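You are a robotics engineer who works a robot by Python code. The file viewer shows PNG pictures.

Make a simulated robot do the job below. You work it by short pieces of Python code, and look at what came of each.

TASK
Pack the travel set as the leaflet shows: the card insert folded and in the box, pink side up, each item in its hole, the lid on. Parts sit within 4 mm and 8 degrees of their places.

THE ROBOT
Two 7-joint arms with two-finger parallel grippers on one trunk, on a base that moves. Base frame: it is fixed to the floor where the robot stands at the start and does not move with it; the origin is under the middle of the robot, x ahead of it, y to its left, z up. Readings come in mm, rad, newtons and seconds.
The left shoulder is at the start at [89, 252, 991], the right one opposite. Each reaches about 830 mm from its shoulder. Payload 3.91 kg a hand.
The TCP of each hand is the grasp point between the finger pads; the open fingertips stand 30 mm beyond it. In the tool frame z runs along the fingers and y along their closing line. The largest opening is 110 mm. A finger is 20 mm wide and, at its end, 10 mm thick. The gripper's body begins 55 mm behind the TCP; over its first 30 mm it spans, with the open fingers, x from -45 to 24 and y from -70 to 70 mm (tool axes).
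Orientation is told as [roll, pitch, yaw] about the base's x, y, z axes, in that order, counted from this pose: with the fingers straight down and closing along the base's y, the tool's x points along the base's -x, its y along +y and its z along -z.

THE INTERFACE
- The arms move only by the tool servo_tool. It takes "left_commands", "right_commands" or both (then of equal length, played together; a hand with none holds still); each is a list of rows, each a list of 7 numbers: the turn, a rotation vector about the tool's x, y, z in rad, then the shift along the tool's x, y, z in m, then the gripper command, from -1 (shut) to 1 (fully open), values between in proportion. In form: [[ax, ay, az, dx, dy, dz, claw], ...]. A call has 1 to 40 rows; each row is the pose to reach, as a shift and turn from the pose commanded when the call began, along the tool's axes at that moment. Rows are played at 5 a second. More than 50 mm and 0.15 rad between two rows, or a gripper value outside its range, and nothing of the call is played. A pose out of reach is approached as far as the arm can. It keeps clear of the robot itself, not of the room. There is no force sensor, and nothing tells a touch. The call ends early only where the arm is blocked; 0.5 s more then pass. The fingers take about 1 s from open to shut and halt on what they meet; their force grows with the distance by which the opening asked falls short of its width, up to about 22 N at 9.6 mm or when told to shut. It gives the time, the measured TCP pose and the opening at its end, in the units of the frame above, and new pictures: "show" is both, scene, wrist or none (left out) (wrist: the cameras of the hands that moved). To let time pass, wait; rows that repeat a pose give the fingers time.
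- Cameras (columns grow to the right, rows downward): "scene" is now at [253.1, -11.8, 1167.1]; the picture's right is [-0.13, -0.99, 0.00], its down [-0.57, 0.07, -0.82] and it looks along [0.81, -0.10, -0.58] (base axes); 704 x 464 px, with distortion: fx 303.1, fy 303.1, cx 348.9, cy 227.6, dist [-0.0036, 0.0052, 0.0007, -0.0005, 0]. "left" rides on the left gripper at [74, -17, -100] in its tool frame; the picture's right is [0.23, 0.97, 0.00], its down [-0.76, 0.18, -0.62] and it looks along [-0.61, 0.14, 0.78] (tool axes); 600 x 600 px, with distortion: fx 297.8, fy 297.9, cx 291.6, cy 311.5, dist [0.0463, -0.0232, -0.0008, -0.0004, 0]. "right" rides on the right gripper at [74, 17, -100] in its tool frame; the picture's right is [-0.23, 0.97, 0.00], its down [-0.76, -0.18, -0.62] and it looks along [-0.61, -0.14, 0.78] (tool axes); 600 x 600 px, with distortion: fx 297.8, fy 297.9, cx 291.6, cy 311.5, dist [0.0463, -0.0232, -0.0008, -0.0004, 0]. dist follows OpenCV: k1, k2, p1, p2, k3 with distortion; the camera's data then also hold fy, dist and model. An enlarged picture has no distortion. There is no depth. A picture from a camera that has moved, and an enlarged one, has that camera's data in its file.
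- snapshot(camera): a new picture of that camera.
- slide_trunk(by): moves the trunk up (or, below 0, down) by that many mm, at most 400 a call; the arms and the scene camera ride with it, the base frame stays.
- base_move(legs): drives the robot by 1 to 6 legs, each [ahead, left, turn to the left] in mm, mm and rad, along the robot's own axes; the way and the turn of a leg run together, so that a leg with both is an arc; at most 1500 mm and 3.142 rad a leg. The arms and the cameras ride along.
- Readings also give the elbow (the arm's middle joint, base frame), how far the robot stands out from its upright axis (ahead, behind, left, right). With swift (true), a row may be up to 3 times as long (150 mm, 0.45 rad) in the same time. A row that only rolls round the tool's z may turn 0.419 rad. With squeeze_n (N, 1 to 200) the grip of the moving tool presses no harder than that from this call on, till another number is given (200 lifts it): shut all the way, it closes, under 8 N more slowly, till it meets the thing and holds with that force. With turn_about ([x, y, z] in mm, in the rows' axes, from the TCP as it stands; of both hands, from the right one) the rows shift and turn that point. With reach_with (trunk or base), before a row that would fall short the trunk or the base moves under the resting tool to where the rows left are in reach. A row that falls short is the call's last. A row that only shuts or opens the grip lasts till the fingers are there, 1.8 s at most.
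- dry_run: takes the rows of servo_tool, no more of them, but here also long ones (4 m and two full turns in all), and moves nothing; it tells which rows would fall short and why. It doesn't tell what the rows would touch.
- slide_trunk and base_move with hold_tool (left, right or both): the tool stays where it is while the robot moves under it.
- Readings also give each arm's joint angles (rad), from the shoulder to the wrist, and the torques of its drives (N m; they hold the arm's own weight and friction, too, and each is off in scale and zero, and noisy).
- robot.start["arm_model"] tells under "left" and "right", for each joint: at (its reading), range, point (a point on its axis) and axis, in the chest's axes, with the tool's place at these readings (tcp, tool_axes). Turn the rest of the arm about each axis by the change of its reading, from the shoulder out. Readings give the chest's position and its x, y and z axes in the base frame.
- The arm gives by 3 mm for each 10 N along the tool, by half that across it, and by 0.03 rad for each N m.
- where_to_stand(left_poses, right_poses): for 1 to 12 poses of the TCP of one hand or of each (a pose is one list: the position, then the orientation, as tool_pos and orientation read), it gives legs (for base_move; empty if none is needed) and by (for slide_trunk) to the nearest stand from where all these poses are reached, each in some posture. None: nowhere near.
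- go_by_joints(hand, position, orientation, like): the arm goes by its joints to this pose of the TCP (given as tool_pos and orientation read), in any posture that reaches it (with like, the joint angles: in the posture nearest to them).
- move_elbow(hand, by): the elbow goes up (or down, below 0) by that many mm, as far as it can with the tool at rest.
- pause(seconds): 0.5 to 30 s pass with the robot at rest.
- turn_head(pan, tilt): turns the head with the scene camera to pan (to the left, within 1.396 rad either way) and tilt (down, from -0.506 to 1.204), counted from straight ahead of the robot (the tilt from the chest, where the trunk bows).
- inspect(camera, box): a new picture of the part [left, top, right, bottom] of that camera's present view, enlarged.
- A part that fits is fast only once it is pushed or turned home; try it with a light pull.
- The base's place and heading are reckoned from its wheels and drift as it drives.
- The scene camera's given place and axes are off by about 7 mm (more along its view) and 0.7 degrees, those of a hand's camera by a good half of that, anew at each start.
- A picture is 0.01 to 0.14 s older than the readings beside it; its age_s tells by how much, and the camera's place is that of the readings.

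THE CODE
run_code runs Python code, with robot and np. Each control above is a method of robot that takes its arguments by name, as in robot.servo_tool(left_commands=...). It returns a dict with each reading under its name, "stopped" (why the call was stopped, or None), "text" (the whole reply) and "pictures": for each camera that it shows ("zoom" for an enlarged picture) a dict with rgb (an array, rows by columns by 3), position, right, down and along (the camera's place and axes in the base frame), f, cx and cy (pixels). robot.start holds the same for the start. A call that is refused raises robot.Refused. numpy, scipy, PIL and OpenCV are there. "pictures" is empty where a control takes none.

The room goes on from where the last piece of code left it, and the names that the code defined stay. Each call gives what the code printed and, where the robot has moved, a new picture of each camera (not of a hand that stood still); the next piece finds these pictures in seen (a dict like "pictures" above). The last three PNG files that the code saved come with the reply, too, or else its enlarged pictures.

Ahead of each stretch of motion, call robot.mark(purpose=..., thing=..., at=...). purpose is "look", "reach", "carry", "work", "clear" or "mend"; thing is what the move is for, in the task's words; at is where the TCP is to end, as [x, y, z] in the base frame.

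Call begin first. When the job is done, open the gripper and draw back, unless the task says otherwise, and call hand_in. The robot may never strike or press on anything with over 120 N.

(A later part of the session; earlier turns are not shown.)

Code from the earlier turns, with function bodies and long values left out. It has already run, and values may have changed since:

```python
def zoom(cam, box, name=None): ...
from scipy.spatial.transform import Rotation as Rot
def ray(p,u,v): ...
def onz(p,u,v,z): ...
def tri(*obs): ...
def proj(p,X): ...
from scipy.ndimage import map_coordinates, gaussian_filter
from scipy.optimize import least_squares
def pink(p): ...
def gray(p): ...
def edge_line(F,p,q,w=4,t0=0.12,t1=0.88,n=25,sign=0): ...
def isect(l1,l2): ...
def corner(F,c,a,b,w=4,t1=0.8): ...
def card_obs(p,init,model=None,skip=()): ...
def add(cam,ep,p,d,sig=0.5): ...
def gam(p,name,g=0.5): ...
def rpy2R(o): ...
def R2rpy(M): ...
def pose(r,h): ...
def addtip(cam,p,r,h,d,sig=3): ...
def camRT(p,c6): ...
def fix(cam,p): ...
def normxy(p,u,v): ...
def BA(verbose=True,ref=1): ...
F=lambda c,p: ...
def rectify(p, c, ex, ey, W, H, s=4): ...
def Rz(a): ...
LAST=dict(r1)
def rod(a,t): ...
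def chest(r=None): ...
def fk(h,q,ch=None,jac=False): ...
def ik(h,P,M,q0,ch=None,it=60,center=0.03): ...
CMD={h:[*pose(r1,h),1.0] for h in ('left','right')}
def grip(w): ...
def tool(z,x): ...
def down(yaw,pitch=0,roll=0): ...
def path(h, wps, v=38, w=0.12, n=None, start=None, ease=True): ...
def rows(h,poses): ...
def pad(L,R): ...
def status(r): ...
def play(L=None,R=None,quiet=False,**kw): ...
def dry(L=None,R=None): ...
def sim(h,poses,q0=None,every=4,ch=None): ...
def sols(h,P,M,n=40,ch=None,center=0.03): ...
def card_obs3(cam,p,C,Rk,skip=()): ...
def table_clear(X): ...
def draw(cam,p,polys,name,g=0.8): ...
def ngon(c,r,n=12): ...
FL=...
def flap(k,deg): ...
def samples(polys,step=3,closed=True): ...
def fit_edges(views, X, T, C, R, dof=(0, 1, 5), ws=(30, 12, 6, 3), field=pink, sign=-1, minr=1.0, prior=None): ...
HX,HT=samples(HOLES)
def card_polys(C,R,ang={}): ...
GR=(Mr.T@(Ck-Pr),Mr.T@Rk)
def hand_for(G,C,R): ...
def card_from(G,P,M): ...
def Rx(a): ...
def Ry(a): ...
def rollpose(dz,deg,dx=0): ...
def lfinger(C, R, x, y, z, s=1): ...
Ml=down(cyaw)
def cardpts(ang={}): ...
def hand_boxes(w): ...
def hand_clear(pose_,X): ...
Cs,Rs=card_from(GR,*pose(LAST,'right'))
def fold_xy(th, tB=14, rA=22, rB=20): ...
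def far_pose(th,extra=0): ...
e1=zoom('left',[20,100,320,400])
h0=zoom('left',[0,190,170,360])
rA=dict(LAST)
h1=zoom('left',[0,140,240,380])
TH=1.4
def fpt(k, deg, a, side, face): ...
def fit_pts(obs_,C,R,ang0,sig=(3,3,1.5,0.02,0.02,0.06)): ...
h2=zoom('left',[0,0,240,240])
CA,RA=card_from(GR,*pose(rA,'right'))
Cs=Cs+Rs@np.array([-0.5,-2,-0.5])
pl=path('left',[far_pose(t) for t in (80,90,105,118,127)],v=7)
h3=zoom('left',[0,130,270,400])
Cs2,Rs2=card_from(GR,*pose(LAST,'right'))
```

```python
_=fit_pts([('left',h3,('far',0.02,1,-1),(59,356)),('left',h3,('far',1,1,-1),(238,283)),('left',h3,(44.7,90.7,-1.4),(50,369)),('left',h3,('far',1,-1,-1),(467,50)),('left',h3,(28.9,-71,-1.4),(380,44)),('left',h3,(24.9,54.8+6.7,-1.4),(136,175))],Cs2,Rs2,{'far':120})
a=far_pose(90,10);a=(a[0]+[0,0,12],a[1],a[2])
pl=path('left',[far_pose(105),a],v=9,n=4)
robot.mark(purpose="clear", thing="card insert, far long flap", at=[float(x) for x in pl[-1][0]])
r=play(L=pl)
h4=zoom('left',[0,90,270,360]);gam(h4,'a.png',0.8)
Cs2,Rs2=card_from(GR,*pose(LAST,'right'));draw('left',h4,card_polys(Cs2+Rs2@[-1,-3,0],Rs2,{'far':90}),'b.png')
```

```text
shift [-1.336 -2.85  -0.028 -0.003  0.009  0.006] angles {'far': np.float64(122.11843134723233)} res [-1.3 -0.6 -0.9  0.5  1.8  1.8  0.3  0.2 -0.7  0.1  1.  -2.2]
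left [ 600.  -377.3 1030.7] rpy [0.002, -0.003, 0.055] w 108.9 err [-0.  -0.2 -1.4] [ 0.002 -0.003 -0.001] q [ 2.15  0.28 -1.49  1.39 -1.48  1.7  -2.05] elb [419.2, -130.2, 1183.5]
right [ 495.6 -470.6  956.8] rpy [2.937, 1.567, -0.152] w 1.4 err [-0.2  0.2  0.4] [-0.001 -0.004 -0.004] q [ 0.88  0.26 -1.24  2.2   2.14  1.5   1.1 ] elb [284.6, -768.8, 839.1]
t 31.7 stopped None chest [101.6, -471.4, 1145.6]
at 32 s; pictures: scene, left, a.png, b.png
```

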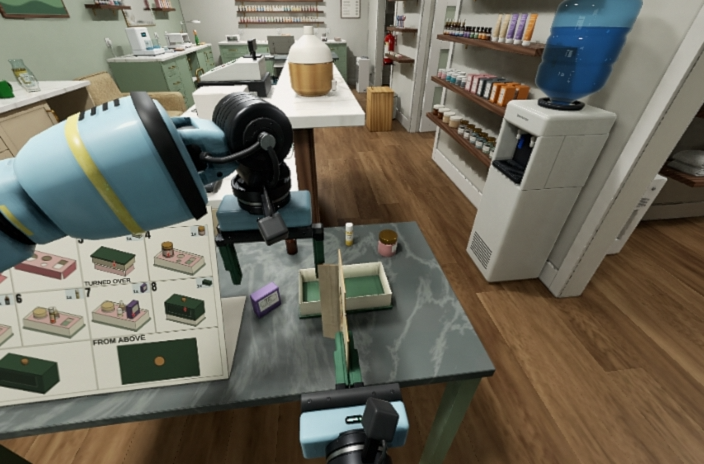

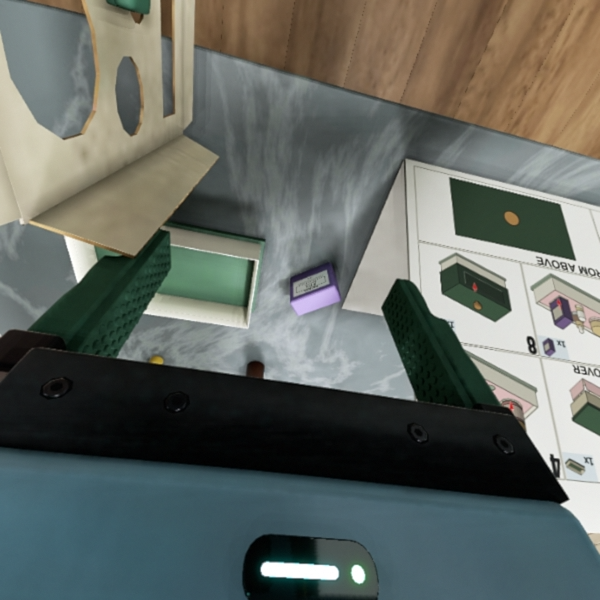

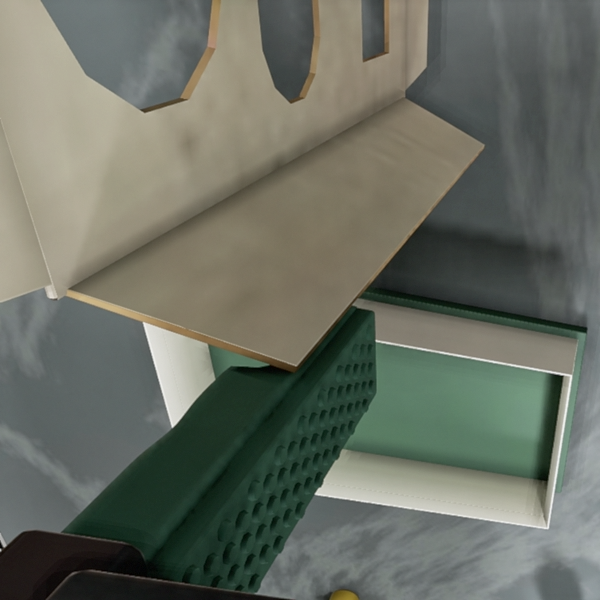

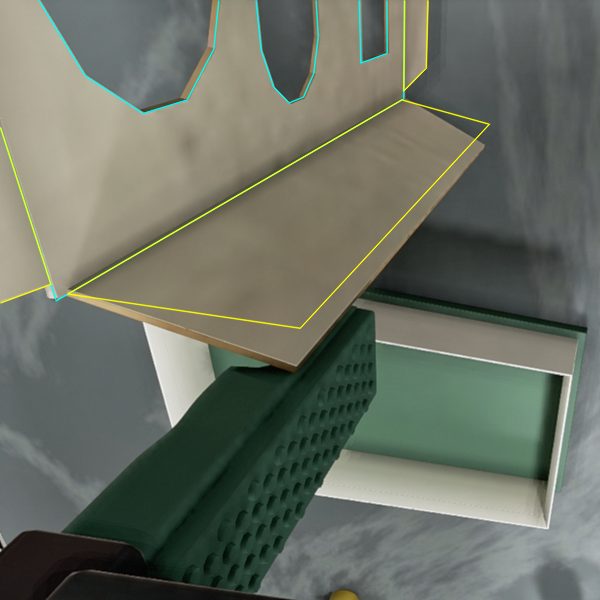

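```python
c_,r_,an=fit_pts([('left',h4,('far',0.02,1,-1),(68,289)),('left',h4,('far',1,1,-1),(298,366)),('left',h4,(44.7,90.7,-1.4),(58,297)),('left',h4,('far',1,-1,-1),(485,147)),('left',h4,(28.9,-71,-1.4),(389,54)),('left',h4,(44.7,-90.7,-1.4),(407,97)),('left',h4,(24.9,54.8+6.7,-1.4),(145,112))],Cs2,Rs2,{'far':75})
Pm,Mm=pose(LAST,'left')
print('finger corner',r_.T@(Pm+Mm@np.array([10,-54.5,0])-c_),'flap tip',fpt('far',an['far'],1,1,1))
c_,r_,an=_=fit_pts([('left',h1,('far',0.02,1,-1),(58,203)),('left',h1,('far',1,1,-1),(327,331)),('left',h1,(44.7,90.7,-1.4),(43,211)),('left',h1,('far',1,-1,-1),(545,47)),('left',h2,(28.9,-71,-1.4),(448,275)),('left',h2,(44.7,-90.7,-1.4),(468,326)),('left',h2,(24.9,54.8+6.7,-1.4),(161,334))],Cs2,Rs2,{'far':70})
Pm,Mm=np.array([605,-380.3,1021.3]),rpy2R([0.001,-0.004,0.062])
print('finger corner',r_.T@(Pm+Mm@np.array([10,-54.5,0])-c_),'flap tip',fpt('far',an['far'],1,1,1))
h5=zoom('left',[80,210,180,310]);gam(h5,'a.png',0.6)
h6=zoom('scene',[295,235,365,345]);gam(h6,'b.png',0.7)
```

```text
shift [-1.43  -2.355  0.445  0.001  0.002  0.004] angles {'far': np.float64(74.91240313413323)} res [ 1.2 -0.4 -0.9  0.3 -0.5  1.7  0.4 -0.9  0.4 -0.3 -1.1  2.4  0.4 -1.5]
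finger corner [ 55.051  83.512 -34.084] flap tip [ 53.523  84.7   -30.739]
shift [-1.784 -3.606 -0.815 -0.001  0.006 -0.005] angles {'far': np.float64(63.113388799754915)} res [ 0.7 -0.6 -0.7 -0.4 -0.3  2.6  1.2  0.8  0.1 -1.9 -1.6  0.9  0.2 -0.5]
finger corner [ 59.865  75.979 -29.147] flap tip [ 59.479  84.7   -28.3  ]
at 32 s; pictures: a.png, b.png
```

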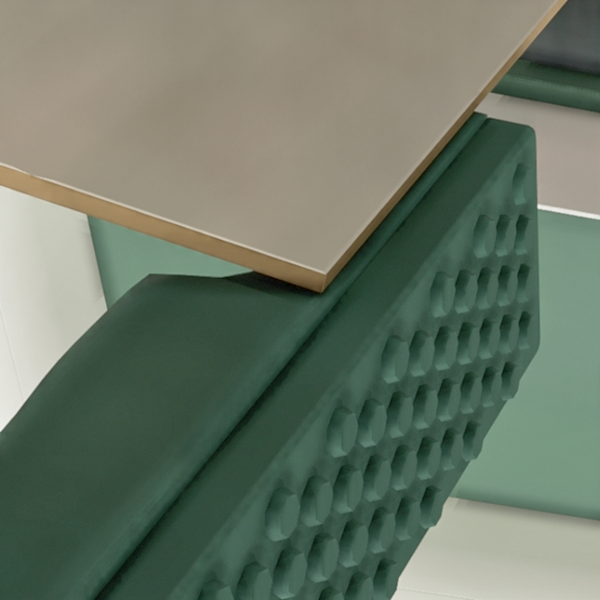

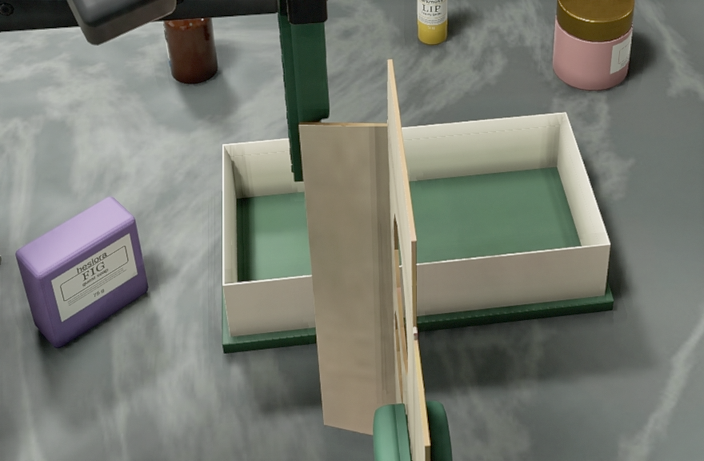

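```python
a=(CMD['left'][0]+Rs@np.array([15,8,3]),Ml,1)
pl=path('left',[a],v=9,n=3)
robot.mark(purpose="clear", thing="card insert, far long flap", at=[float(x) for x in pl[-1][0]])
r=play(L=pl)
h7=zoom('left',[0,40,270,310]);gam(h7,'a.png',0.8)
Cs2,Rs2=card_from(GR,*pose(LAST,'right'));draw('left',h7,card_polys(Cs2+Rs2@[-1.3,-2.6,0],Rs2,{'far':75}),'b.png')
```

```text
left [ 615.  -377.9 1040.2] rpy [0.002, -0.003, 0.055] w 108.9 err [-0.2  1.2  0. ] [ 0.002 -0.003 -0.001] q [ 2.17  0.24 -1.49  1.29 -1.48  1.71 -2.1 ] elb [424.2, -143.8, 1182.9]
right [ 495.7 -470.7  956.6] rpy [2.247, 1.568, -0.841] w 1.4 err [-0.1  0.1  0.2] [-0.002 -0.002 -0.003] q [ 0.88  0.26 -1.24  2.2   2.14  1.5   1.1 ] elb [284.6, -768.8, 839.1]
t 32.7 stopped None chest [101.6, -471.4, 1145.6]
at 33 s; pictures: scene, right, left, a.png, b.png
```

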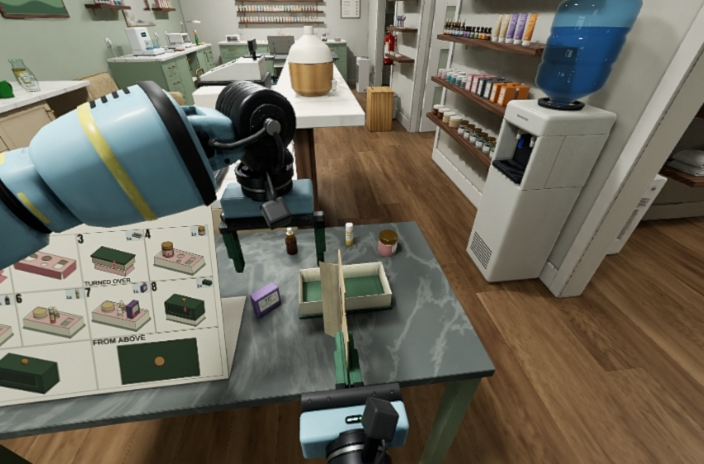

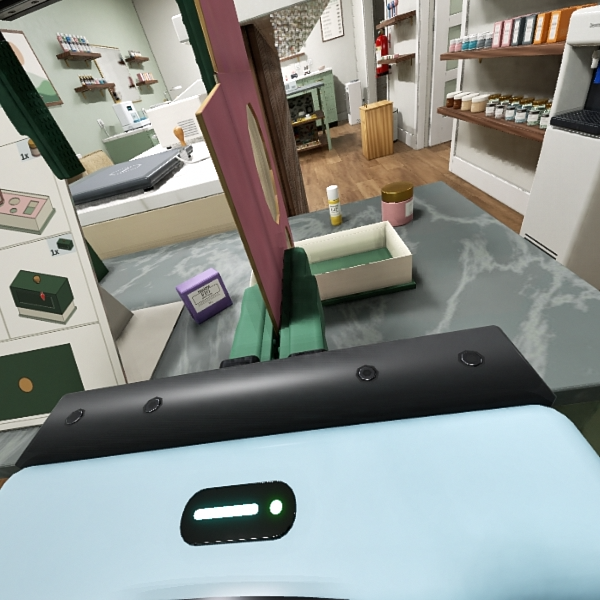

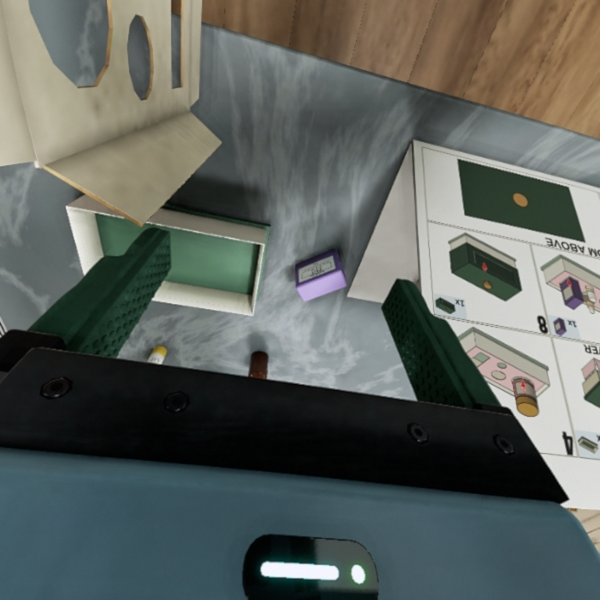

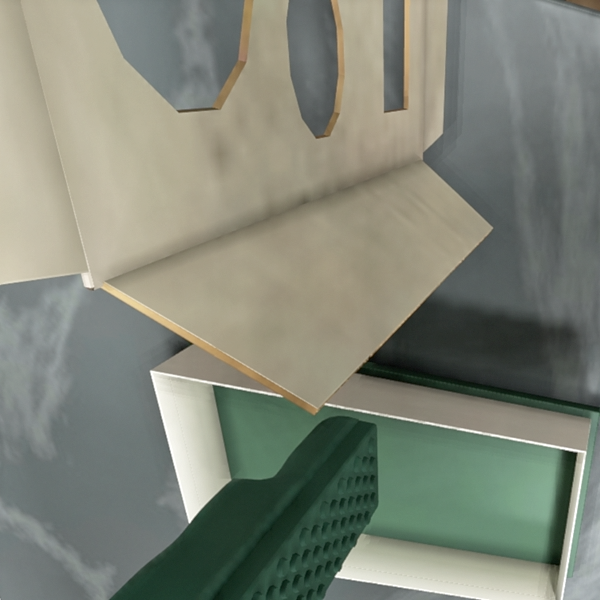

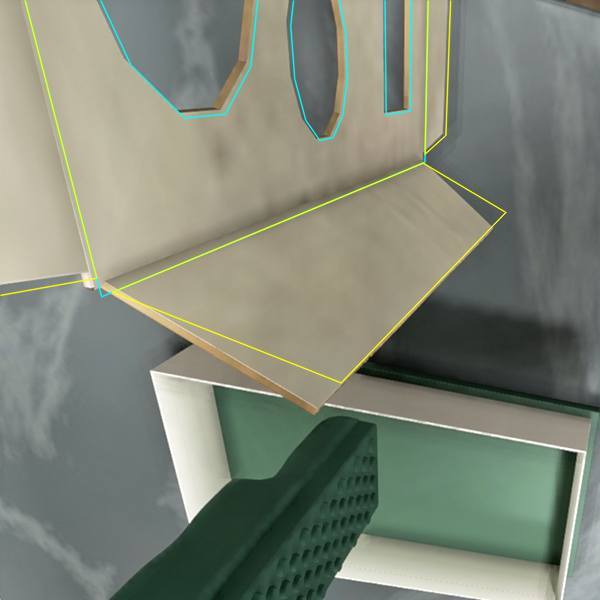

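```python
c_,r_,an=fit_pts([('left',h7,('far',0.02,1,-1),(104,283)),('left',h7,('far',1,1,-1),(319,408)),('left',h7,(44.7,90.7,-1.4),(96,288)),('left',h7,('far',1,-1,-1),(493,228)),('left',h7,(28.9,-71,-1.4),(408,109)),('left',h7,(44.7,-90.7,-1.4),(424,159)),('left',h7,(24.9,54.8+6.7,-1.4),(178,112))],Cs2,Rs2,{'far':60})
Pm,Mm=pose(LAST,'left')
print('finger corner',r_.T@(Pm+Mm@np.array([10,-54.5,0])-c_),'flap tip',fpt('far',an['far'],1,1,1))
import time
time.sleep(2.5)
h8=zoom('left',[0,40,270,310]);gam(h8,'a.png',0.8)
```

```text
shift [-1.807 -2.88   2.094  0.001  0.     0.003] angles {'far': np.float64(61.67161264468341)} res [ 2.3 -0.4 -0.5  0.3 -1.9  1.1  0.9 -0.7  0.1 -0.3 -1.1  1.5  0.6 -0.9]
finger corner [ 70.039  93.927 -34.349] flap tip [ 60.169  84.7   -27.919]
at 33 s; pictures: a.png
```

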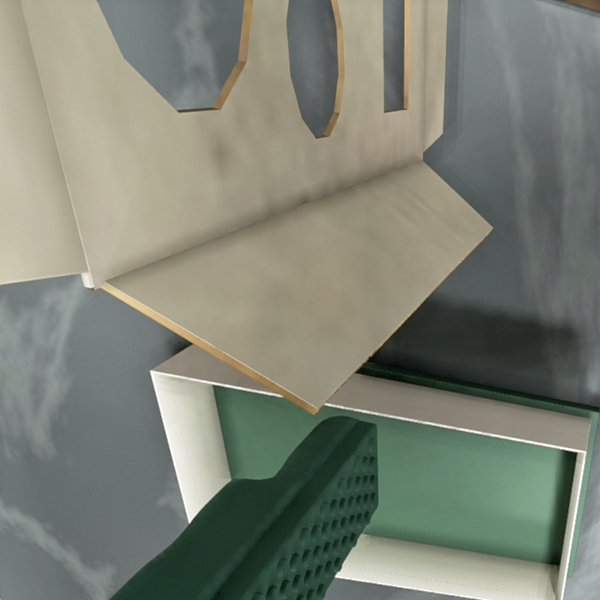

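```python
def fold_xy(th,tB=14,rA=22,rB=20):
    t=np.radians(th)
    if th<=60: r=rA+3*max(th,0)/60;return r*np.cos(t),-r*np.sin(t)
    if th<=90:
        zz=-21.65-(th-60)/30*(rB+tB-21.65-2);rr=min(31.3,-zz/np.sin(t));return rr*np.cos(t)+0.7*(th-60)/30,zz
    r=rB-2+8*min(1,(th-90)/60);return r*np.cos(t)+0.7,-r*np.sin(t)-tB
Cs=Cs+Rs@np.array([-1,0,0.5])
pl=path('left',[far_pose(t) for t in (80,90,105,120,135,147,156)],v=8)
robot.mark(purpose="work", thing="card insert, far long flap", at=[float(x) for x in pl[-1][0]])
r=play(L=pl);print(r['left_joint torques'],r['right_joint torques'],rA['left_joint torques'],rA['right_joint torques'])
h9=zoom('left',[0,130,270,400]);gam(h9,'a.png',0.8)
Cs2,Rs2=card_from(GR,*pose(LAST,'right'));draw('left',h9,card_polys(Cs2+Rs2@[-1.3,-2.8,0],Rs2,{'far':150}),'b.png')
```

```text
left [ 565.7 -386.  1019.5] rpy [0.002, -0.001, 0.06] w 108.4 err [-0.1  1.1 -0.6] [ 0.002 -0.001  0.004] q [ 2.13  0.32 -1.49  1.55 -1.48  1.68 -1.92] elb [416.3, -122.3, 1169.5]
right [ 495.3 -471.   956.9] rpy [-2.908, 1.564, 0.287] w 1.4 err [-0.5 -0.2  0.5] [ 0.002 -0.007 -0.003] q [ 0.88  0.26 -1.24  2.2   2.14  1.5   1.11] elb [284.6, -768.8, 839.1]
t 35.1 stopped None chest [101.6, -471.4, 1145.6]
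[20.23, -0.73, 8.44, -0.52, 0.3, -0.3, -0.4] [8.4, -4.03, 2.32, 5.76, -0.59, -0.82, -0.22] [20.82, 0.82, 8.11, 0.22, 0.31, 0.38, -0.53] [8.55, -2.77, 3.16, 5.57, -0.99, 0.02, 0.03]
at 35 s; pictures: scene, right, left, a.png, b.png
```

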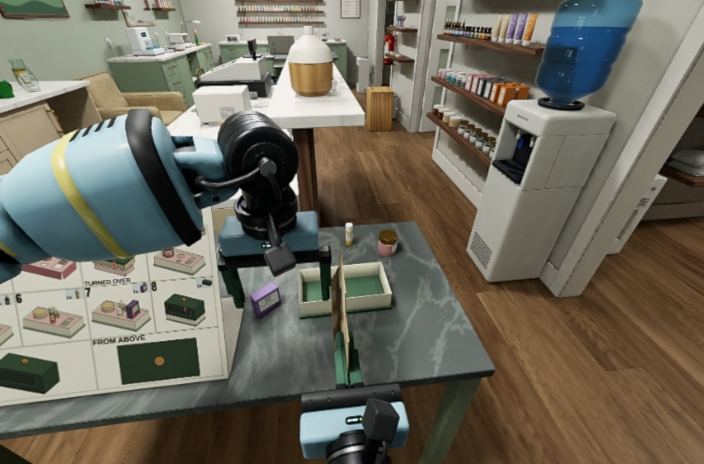

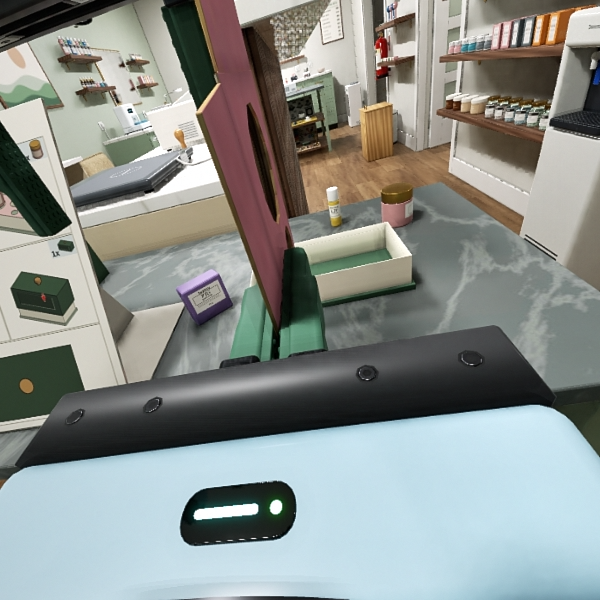

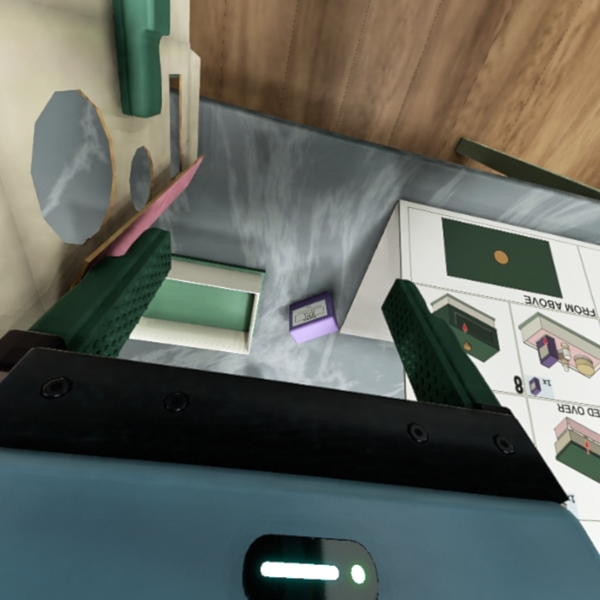

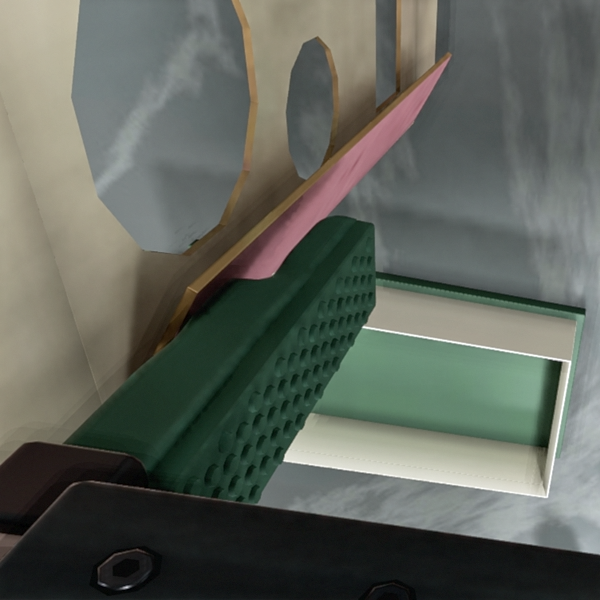

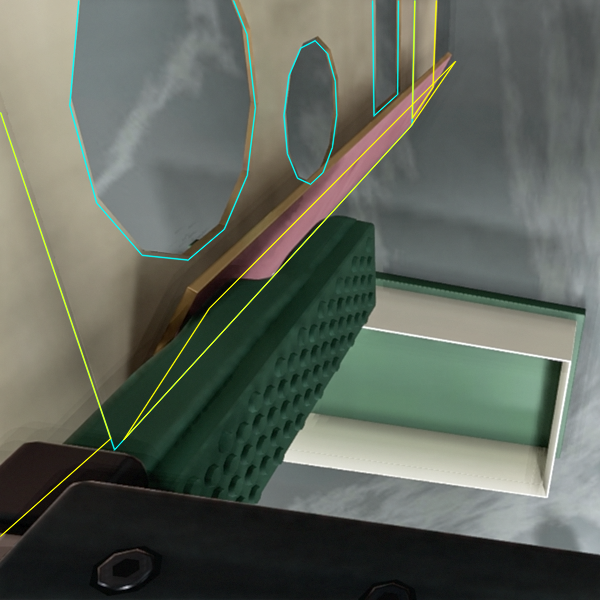

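```python
_=fit_pts([('left',h9,('far',1,1,-1),(187,287)),('left',h9,('far',1,1,1),(196,291)),('left',h9,('far',1,-1,-1),(448,52)),('left',h9,(24.9,54.8+6.7,0),(140,250)),('left',h9,(6.7,54.8+24.9,-1.4),(71,96)),('left',h9,(15.9-15.75,1.6+4.2,0),(303,41))],Cs2,Rs2,{'far':155})
a=far_pose(90,22);a=(a[0]+[0,0,25],a[1],a[2])
pl=path('left',[far_pose(130),far_pose(100,3),a],v=12)
robot.mark(purpose="clear", thing="card insert, far long flap", at=[float(x) for x in pl[-1][0]])
r=play(L=pl)
h7=zoom('left',[0,40,270,310]);gam(h7,'a.png',0.8)
Cs2,Rs2=card_from(GR,*pose(LAST,'right'));draw('left',h7,card_polys(Cs2+Rs2@[-1.3,-2.6,0],Rs2,{'far':90}),'b.png')
```

```text
shift [-5.19   7.757 -4.214 -0.015 -0.117  0.113] angles {'far': np.float64(148.53538760655493)} res [ -0.9  -2.6   0.4   1.4   0.3  41.2   8.6 -13.   -0.3  52.5  -2.8  -1.7]
left [ 611.5 -377.3 1044.2] rpy [0.003, -0.002, 0.057] w 109.0 err [ 0.5 -0.4 -1. ] [ 0.003 -0.002  0.001] q [ 2.17  0.26 -1.48  1.32 -1.48  1.73 -2.09] elb [421.8, -137.7, 1183.8]
right [ 495.7 -470.7  956.7] rpy [2.364, 1.57, -0.725] w 1.4 err [-0.1  0.1  0.3] [-0.001 -0.001 -0.004] q [ 0.88  0.26 -1.24  2.2   2.14  1.5   1.1 ] elb [284.6, -768.8, 839.1]
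t 36.9 stopped None chest [101.7, -471.5, 1145.6]
at 37 s; pictures: scene, right, left, a.png, b.png
```

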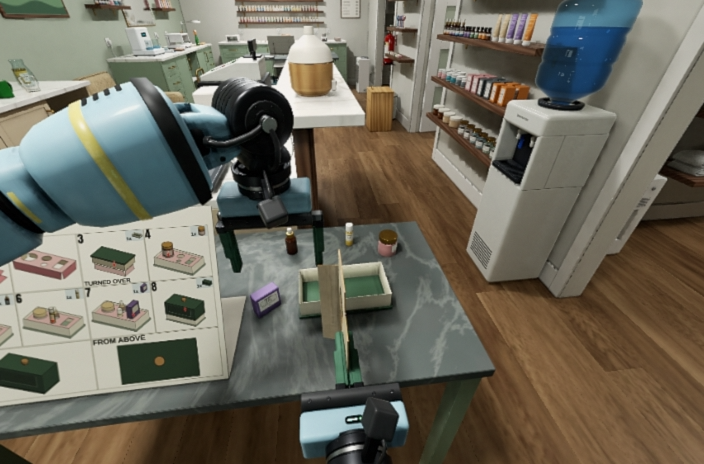

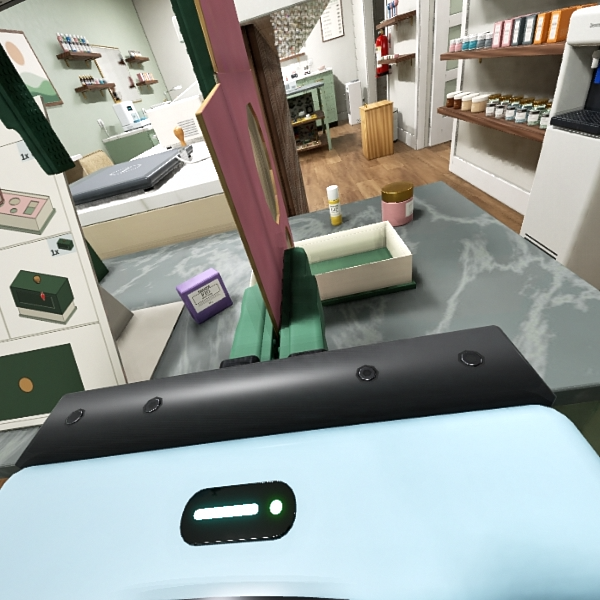

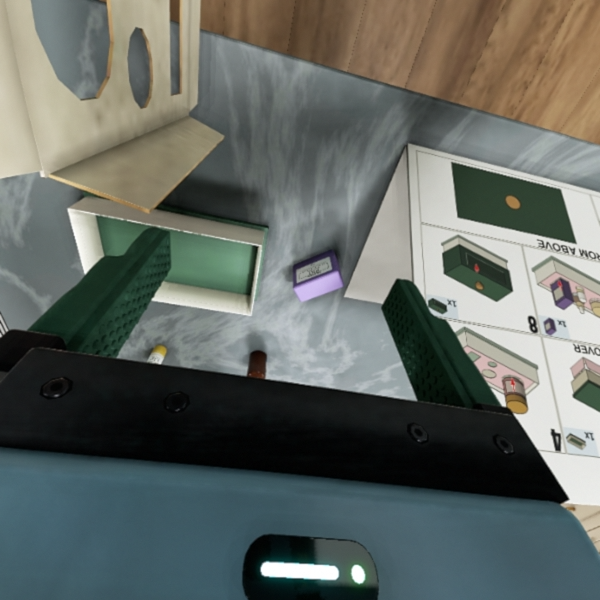

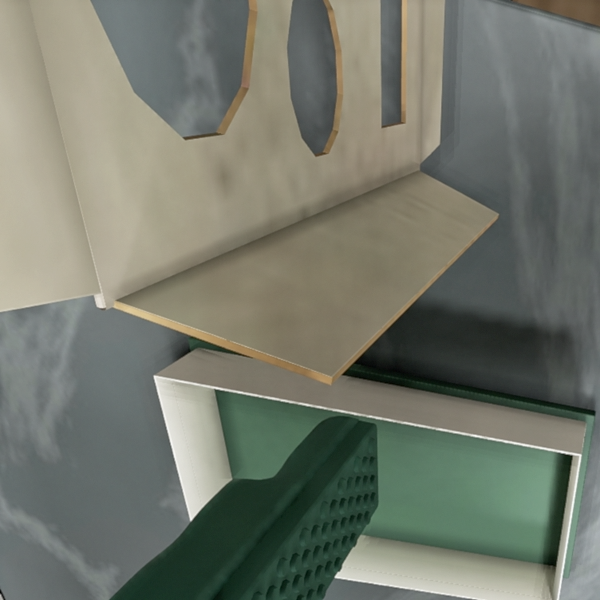

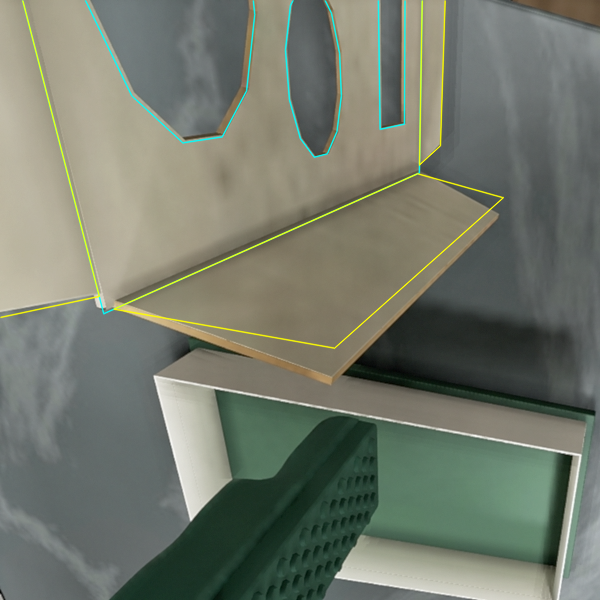

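```python
c_,r_,an=fit_pts([('left',h7,('far',0.02,1,-1),(115,300)),('left',h7,('far',1,1,-1),(333,376)),('left',h7,(44.7,90.7,-1.4),(106,307)),('left',h7,('far',1,-1,-1),(499,214)),('left',h7,(28.9,-71,-1.4),(405,123)),('left',h7,(44.7,-90.7,-1.4),(421,170)),('left',h7,(24.9,54.8+6.7,-1.4),(185,138))],Cs2,Rs2,{'far':76})
_=fit_pts([('left',h9,('far',1,1,-1),(187,287)),('left',h9,('far',1,1,1),(196,291)),('left',h9,('far',1,-1,-1),(448,52)),('left',h9,(18.2,54.8+18.2,-1.4),(143,251)),('left',h9,(-6.7,54.8+24.9,-1.4),(73,96))],Cs2,Rs2,{'far':155})
```

```text
shift [-2.047 -2.252  0.627 -0.002 -0.001  0.004] angles {'far': np.float64(78.08750209439715)} res [ 0.7 -0.2 -0.6  0.2 -0.4  1.1  0.4 -0.4  0.5 -0.5 -0.9  1.8  0.2 -1. ]
shift [-2.634 -2.4    0.821  0.003  0.008  0.01 ] angles {'far': np.float64(154.57415785459264)} res [-1.   0.5  0.   1.8 -0.3  0.2  3.  -2.4 -0.2 -0.4]
at 37 s; pictures: none, as the robot has not moved
```

```python
Cs,Rs=c_.copy(),r_.copy()
def B_of(th,t=10):
    a=np.radians(th)
    if th<=60: r=22+3*max(th,0)/60;return r*np.cos(a),-r*np.sin(a)+t
    if th<90:
        f=(th-60)/30;return 12.5*(1-f)+0.7*f,(-21.65+t)*(1-f)-19*f
    r=18.3+9*min(1,(th-90)/60);return r*np.cos(a)+0.7*np.sin(a),-0.7-r*np.sin(a)+0.7*np.cos(a)
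def far_pose(th,extra=0,y=45):
    u,z=B_of(th,14);return (Cs+Rs@np.array([44.7+u+10+extra,y+30,z+54.6]),Ml,1)
pl=path('left',[far_pose(88,20,58),far_pose(88,8)],v=25)
pl2=path('left',[far_pose(t) for t in (90,105,120,135,150,163,173)],v=8,start=pl[-1])
X=Cs+cardpts({'far':78})@Rs.T;print([round(hand_clear(a,X),1) for a in pl])
robot.mark(purpose="work", thing="card insert, far long flap", at=[float(x) for x in pl2[-1][0]])
r=play(L=pl+pl2);print(r['left_joint torques'],r['right_joint torques'])
h9=zoom('left',[240,100,540,400]);gam(h9,'a.png',0.8)
h6=zoom('scene',[305,235,375,345]);gam(h6,'b.png',0.7)
```

```text
[np.float64(17.1), np.float64(23.5), np.float64(31.7), np.float64(21.1), np.float64(15.1), np.float64(14.8), np.float64(8.0), np.float64(2.8)]
left [ 571.3 -515.7 1020.6] rpy [0.004, -0.003, 0.053] w 109.4 err [ 1.2  2.2 -1. ] [ 0.004 -0.003 -0.003] q [ 2.17 -0.06 -1.52  1.2  -1.47  1.66 -1.89] elb [431.2, -242.2, 1181.6]
right [ 496.5 -471.8  957.2] rpy [-2.594, 1.567, 0.598] w 1.4 err [ 0.7 -1.   0.8] [ 0.002 -0.003 -0.006] q [ 0.9   0.26 -1.25  2.2   2.14  1.52  1.11] elb [290.2, -767.6, 840.3]
t 40.4 stopped None chest [100.5, -470.5, 1145.2]
[20.48, -0.7, 8.4, -0.46, 0.46, -0.59, -0.12] [8.5, -5.15, 1.95, 5.85, -0.49, -1.47, -0.26]
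at 40 s; pictures: scene, right, left, a.png, b.png
```

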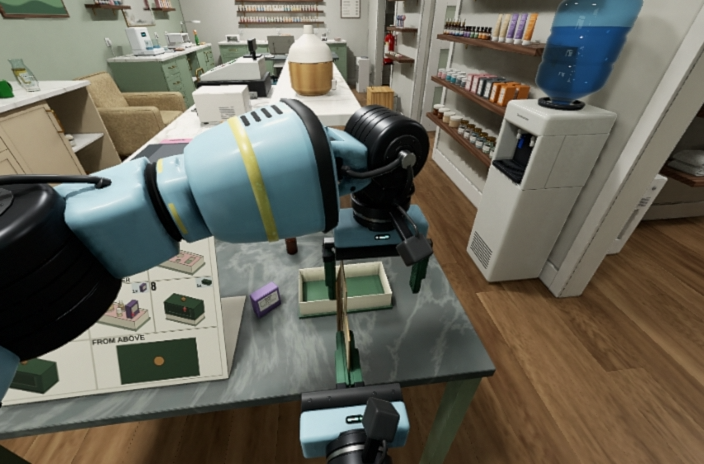

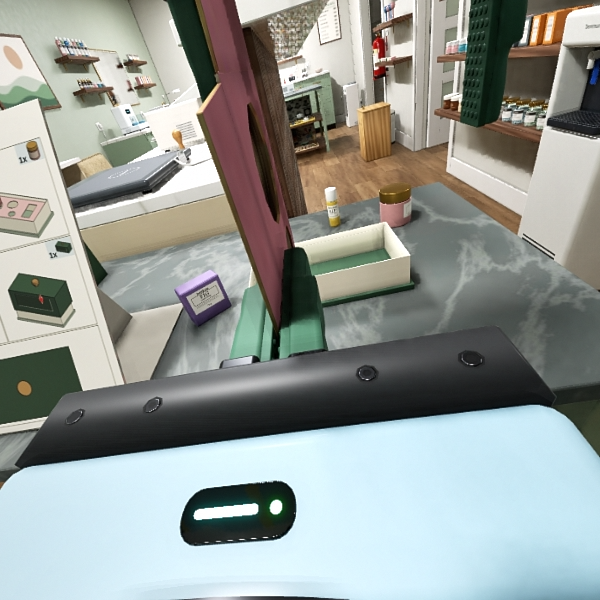

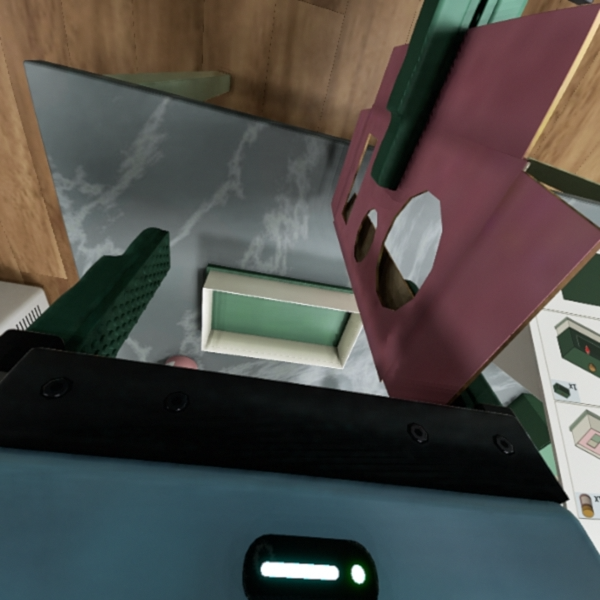

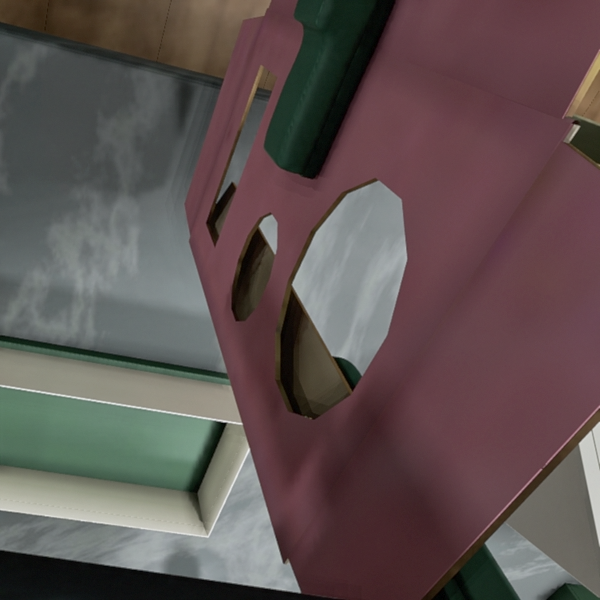

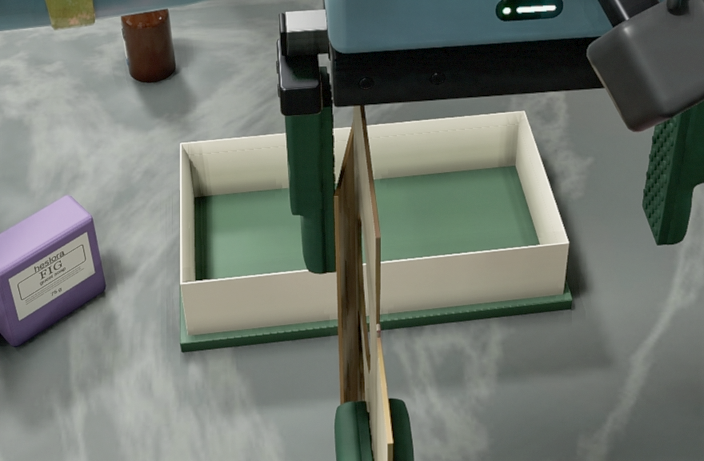

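```python
Cs2,Rs2=card_from(GR,*pose(LAST,'right'))
def pinkr(p):
    im=p['rgb'].astype(float)+8; return gaussian_filter(100*(im[...,0]+im[...,2]-2*im[...,1])/im.sum(2),0.8)
h10=zoom('left',[330,170,490,330]);gam(h10,'a.png',0.7)
c2_,r2_,q=fit_edges([('left',h9)],HX,HT,Cs2+Rs2@[-2,-2.3,0.7],Rs2,dof=range(6),ws=(10,6,3),field=pinkr,minr=0.6);print(q,Rs2.T@(c2_-Cs2),Rot.from_matrix(Rs2.T@r2_).as_rotvec())
Pm,Mm=pose(LAST,'left');print('pad',r2_.T@(Pm+Mm@np.array([-10,54.7,10])-c2_))
draw('left',h10,card_polys(c2_,r2_,{'far':166}),'b.png',0.7)
draw('scene',h6,card_polys(c2_,r2_,{'far':166})[4:],'c.png',0.7)
```

```text
(129, 0.35) [-2.52  -2.144  1.39 ] [ 0.003 -0.01   0.004]
pad [38.711 63.408 -9.821]
at 40 s; pictures: a.png, b.png, c.png
```

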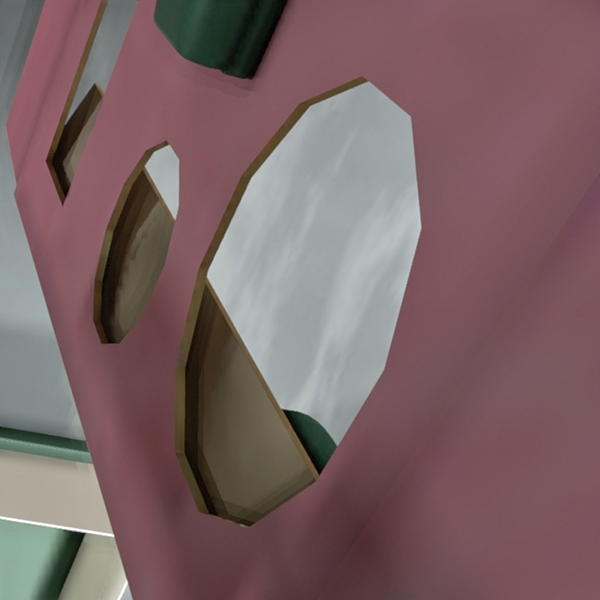

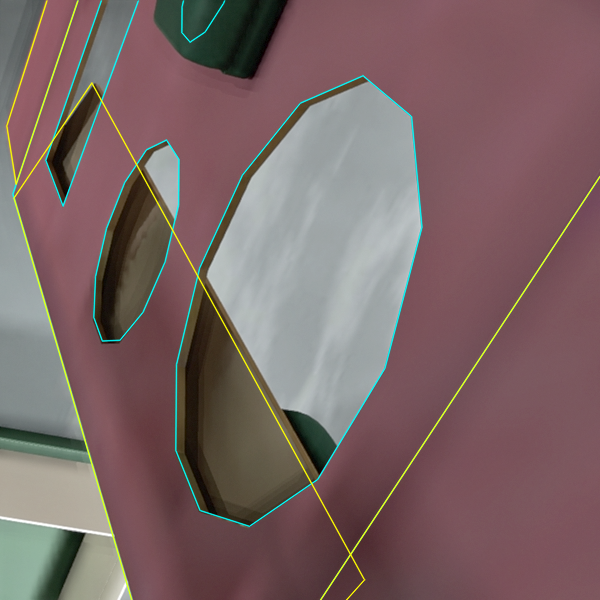

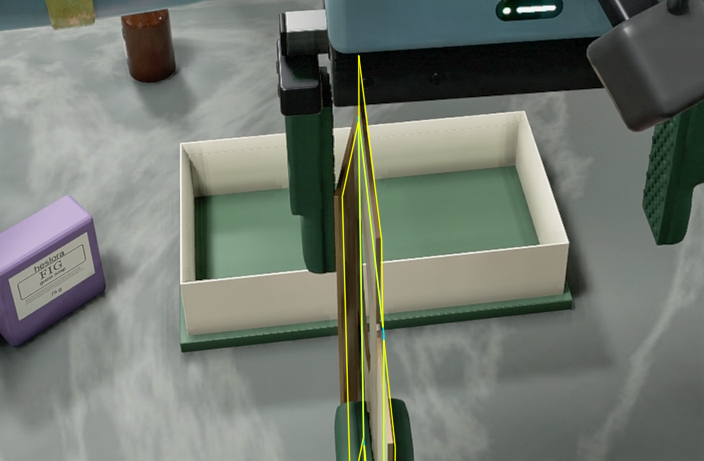

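```python
def far_edge_angle(p,c,r_,pts):
    # angle at which the flap's inner tip edge passes through the given pixels
    def f(a):
        U=proj(fix('left',p),[c+r_@fpt('far',a[0],1,s,-1) for s in (1,-1)]);d=U[1]-U[0];d/=np.linalg.norm(d)
        return [np.cross(d,np.array(x)-U[0]) for x in pts]
    return least_squares(f,[165.]).x
print(far_edge_angle(h10,c2_,r2_,[(205,282),(312,477)]))
pl=path('left',[(CMD['left'][0]+Rs@np.array([0,0,3.0]),None,None)],n=2)
robot.mark(purpose="work", thing="card insert, far long flap", at=[float(x) for x in pl[-1][0]])
r=play(L=pl);print(r['left_joint torques'],r['right_joint torques'])
h9=zoom('left',[240,100,540,400]);h10=zoom('left',[330,170,490,330])
Cs2,Rs2=card_from(GR,*pose(LAST,'right'))
c2_,r2_,q=fit_edges([('left',h9)],HX,HT,Cs2+Rs2@[-2.5,-2.2,1.4],Rs2,dof=range(6),ws=(10,6,3),field=pinkr,minr=0.6);print(q,Rs2.T@(c2_-Cs2),Rot.from_matrix(Rs2.T@r2_).as_rotvec())
Pm,Mm=pose(LAST,'left');print('pad',r2_.T@(Pm+Mm@np.array([-10,54.7,10])-c2_))
draw('left',h10,card_polys(c2_,r2_,{'far':166}),'b.png',0.7)
```

```text
[164.809]
left [ 570.9 -518.5 1020. ] rpy [0.007, -0.002, 0.052] w 110.1 err [ 0.6  2.4 -1.6] [ 0.007 -0.002 -0.004] q [ 2.17 -0.07 -1.52  1.19 -1.47  1.66 -1.9 ] elb [429.7, -243.7, 1179.5]
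right [ 495.8 -473.7  956.4] rpy [-2.232, 1.564, 0.95] w 1.4 err [-0.  -2.9 -0. ] [ 0.006 -0.004 -0.016] q [ 0.9   0.26 -1.25  2.2   2.14  1.52  1.11] elb [290.2, -767.6, 840.3]
t 41.0 stopped None chest [100.5, -470.6, 1145.2]
[20.66, -1.37, 8.58, 0.05, 0.59, -1.07, -0.1] [8.78, -5.99, 1.42, 5.98, -0.4, -2.04, -0.36]
(126, 0.34) [-0.472 -1.827 -1.293] [ 0.007 -0.01   0.002]
pad [36.861 63.386 -7.529]
at 41 s; pictures: scene, right, b.png
```

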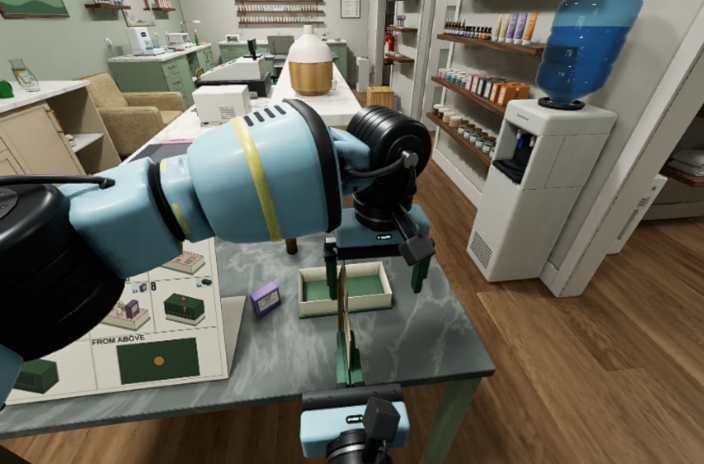

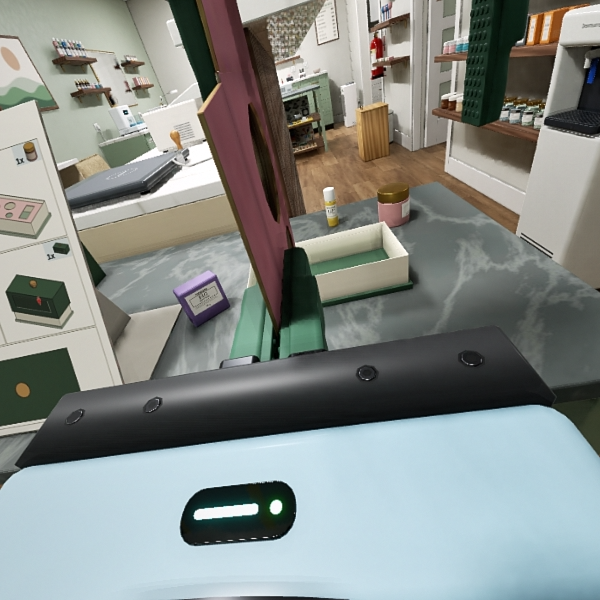

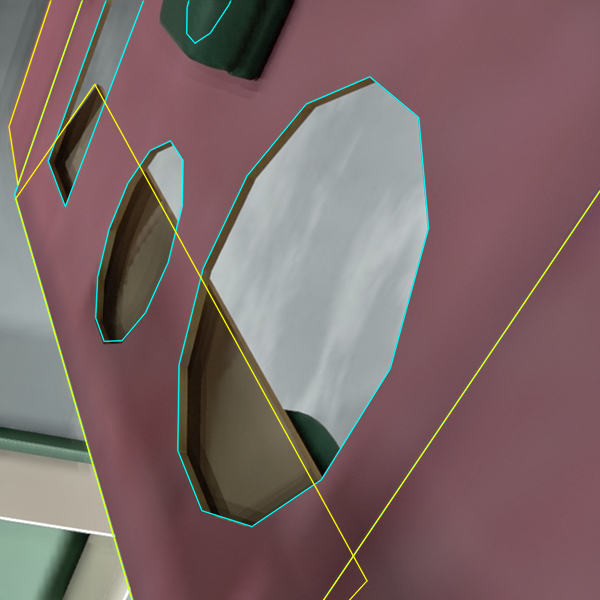

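```python
MOUNT={}
for h in ('left','right'):
    p=robot.start['pictures'][h];P_,M_=pose(robot.start,h);Rc_,o_=camRT(p,np.zeros(6));MOUNT[h]=(M_.T@(o_-P_),M_.T@Rc_)
print(MOUNT)
def toolof(h,p):
    Rc_,o_=camRT(p,np.zeros(6));M_=Rc_@MOUNT[h][1].T;return o_-M_@MOUNT[h][0],M_
print(toolof('left',h9)[0],LAST['left_tool_pos'])
def kp(x,y,z): return (Cs+Rs@np.array([x,y+30,z+54.6]),Ml,1)
def top_pose(th,extra=0):
    u,z=B_of(th,10);return kp(0,90.7+u+extra,z)
pa=path('left',[far_pose(150),far_pose(120),far_pose(95,3),kp(68,70,-14),kp(66,98,8),kp(42,110,22),top_pose(-20)],v=16)
X=Cs+cardpts({'far':83})@Rs.T;print([round(hand_clear(a,X),1) for a in pa])
robot.mark(purpose="reach", thing="card insert, left short flap", at=[float(x) for x in pa[-1][0]])
r=play(L=pa)
h9=zoom('left',[240,0,600,360]);Cs2,Rs2=card_from(GR,*pose(LAST,'right'))
c2_,r2_,q=fit_edges([('left',h9)],HX,HT,Cs2+Rs2@[-2,-2.3,0.7],Rs2,dof=range(6),ws=(10,6,3),field=pinkr,minr=0.6);print(q,Rs2.T@(c2_-Cs2),Rot.from_matrix(Rs2.T@r2_).as_rotvec(),'vs plan',Rs.T@(c2_-Cs))
draw('left',h9,card_polys(c2_,r2_,{'far':83}),'b.png',0.7)
```

```text
{'left': (array([  73.   ,  -15.401, -100.885]), array([[ 0.229, -0.762, -0.606],
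       [ 0.973,  0.179,  0.143],
       [-0.   , -0.622,  0.783]])), 'right': (array([  70.814,   15.829, -100.613]), array([[-0.226, -0.762, -0.606],
       [ 0.974, -0.177, -0.141],
       [-0.   , -0.622,  0.783]]))}
[ 572.258 -518.303 1020.632] [570.9, -518.5, 1020.0]
[np.float64(6.3), np.float64(4.8), np.float64(0.0), np.float64(0.4), np.float64(7.6), np.float64(11.0), np.float64(10.5), np.float64(13.0), np.float64(9.6), np.float64(11.5), np.float64(10.9), np.float64(9.5), np.float64(7.8), np.float64(7.1)]
left [ 541.3 -541.9 1084.8] rpy [0.0, -0.004, 0.056] w 108.6 err [-1.8 -0.5 -3. ] [ 0.    -0.004 -0.   ] q [ 2.27 -0.12 -1.44  1.18 -1.4   1.75 -1.83] elb [424.1, -261.2, 1217.3]
right [ 497.  -470.8  957. ] rpy [2.284, 1.57, -0.805] w 1.4 err [ 1.2 -0.   0.6] [-0.001 -0.001 -0.004] q [ 0.9   0.26 -1.25  2.2   2.15  1.52  1.1 ] elb [287.6, -768.7, 843.2]
t 44.1 stopped None chest [100.5, -470.5, 1145.2]
(128, 0.4) [-2.159 -1.01   0.558] [ 0.    -0.002  0.008] vs plan [1.188 1.53  0.103]
at 44 s; pictures: scene, right, left, b.png
```

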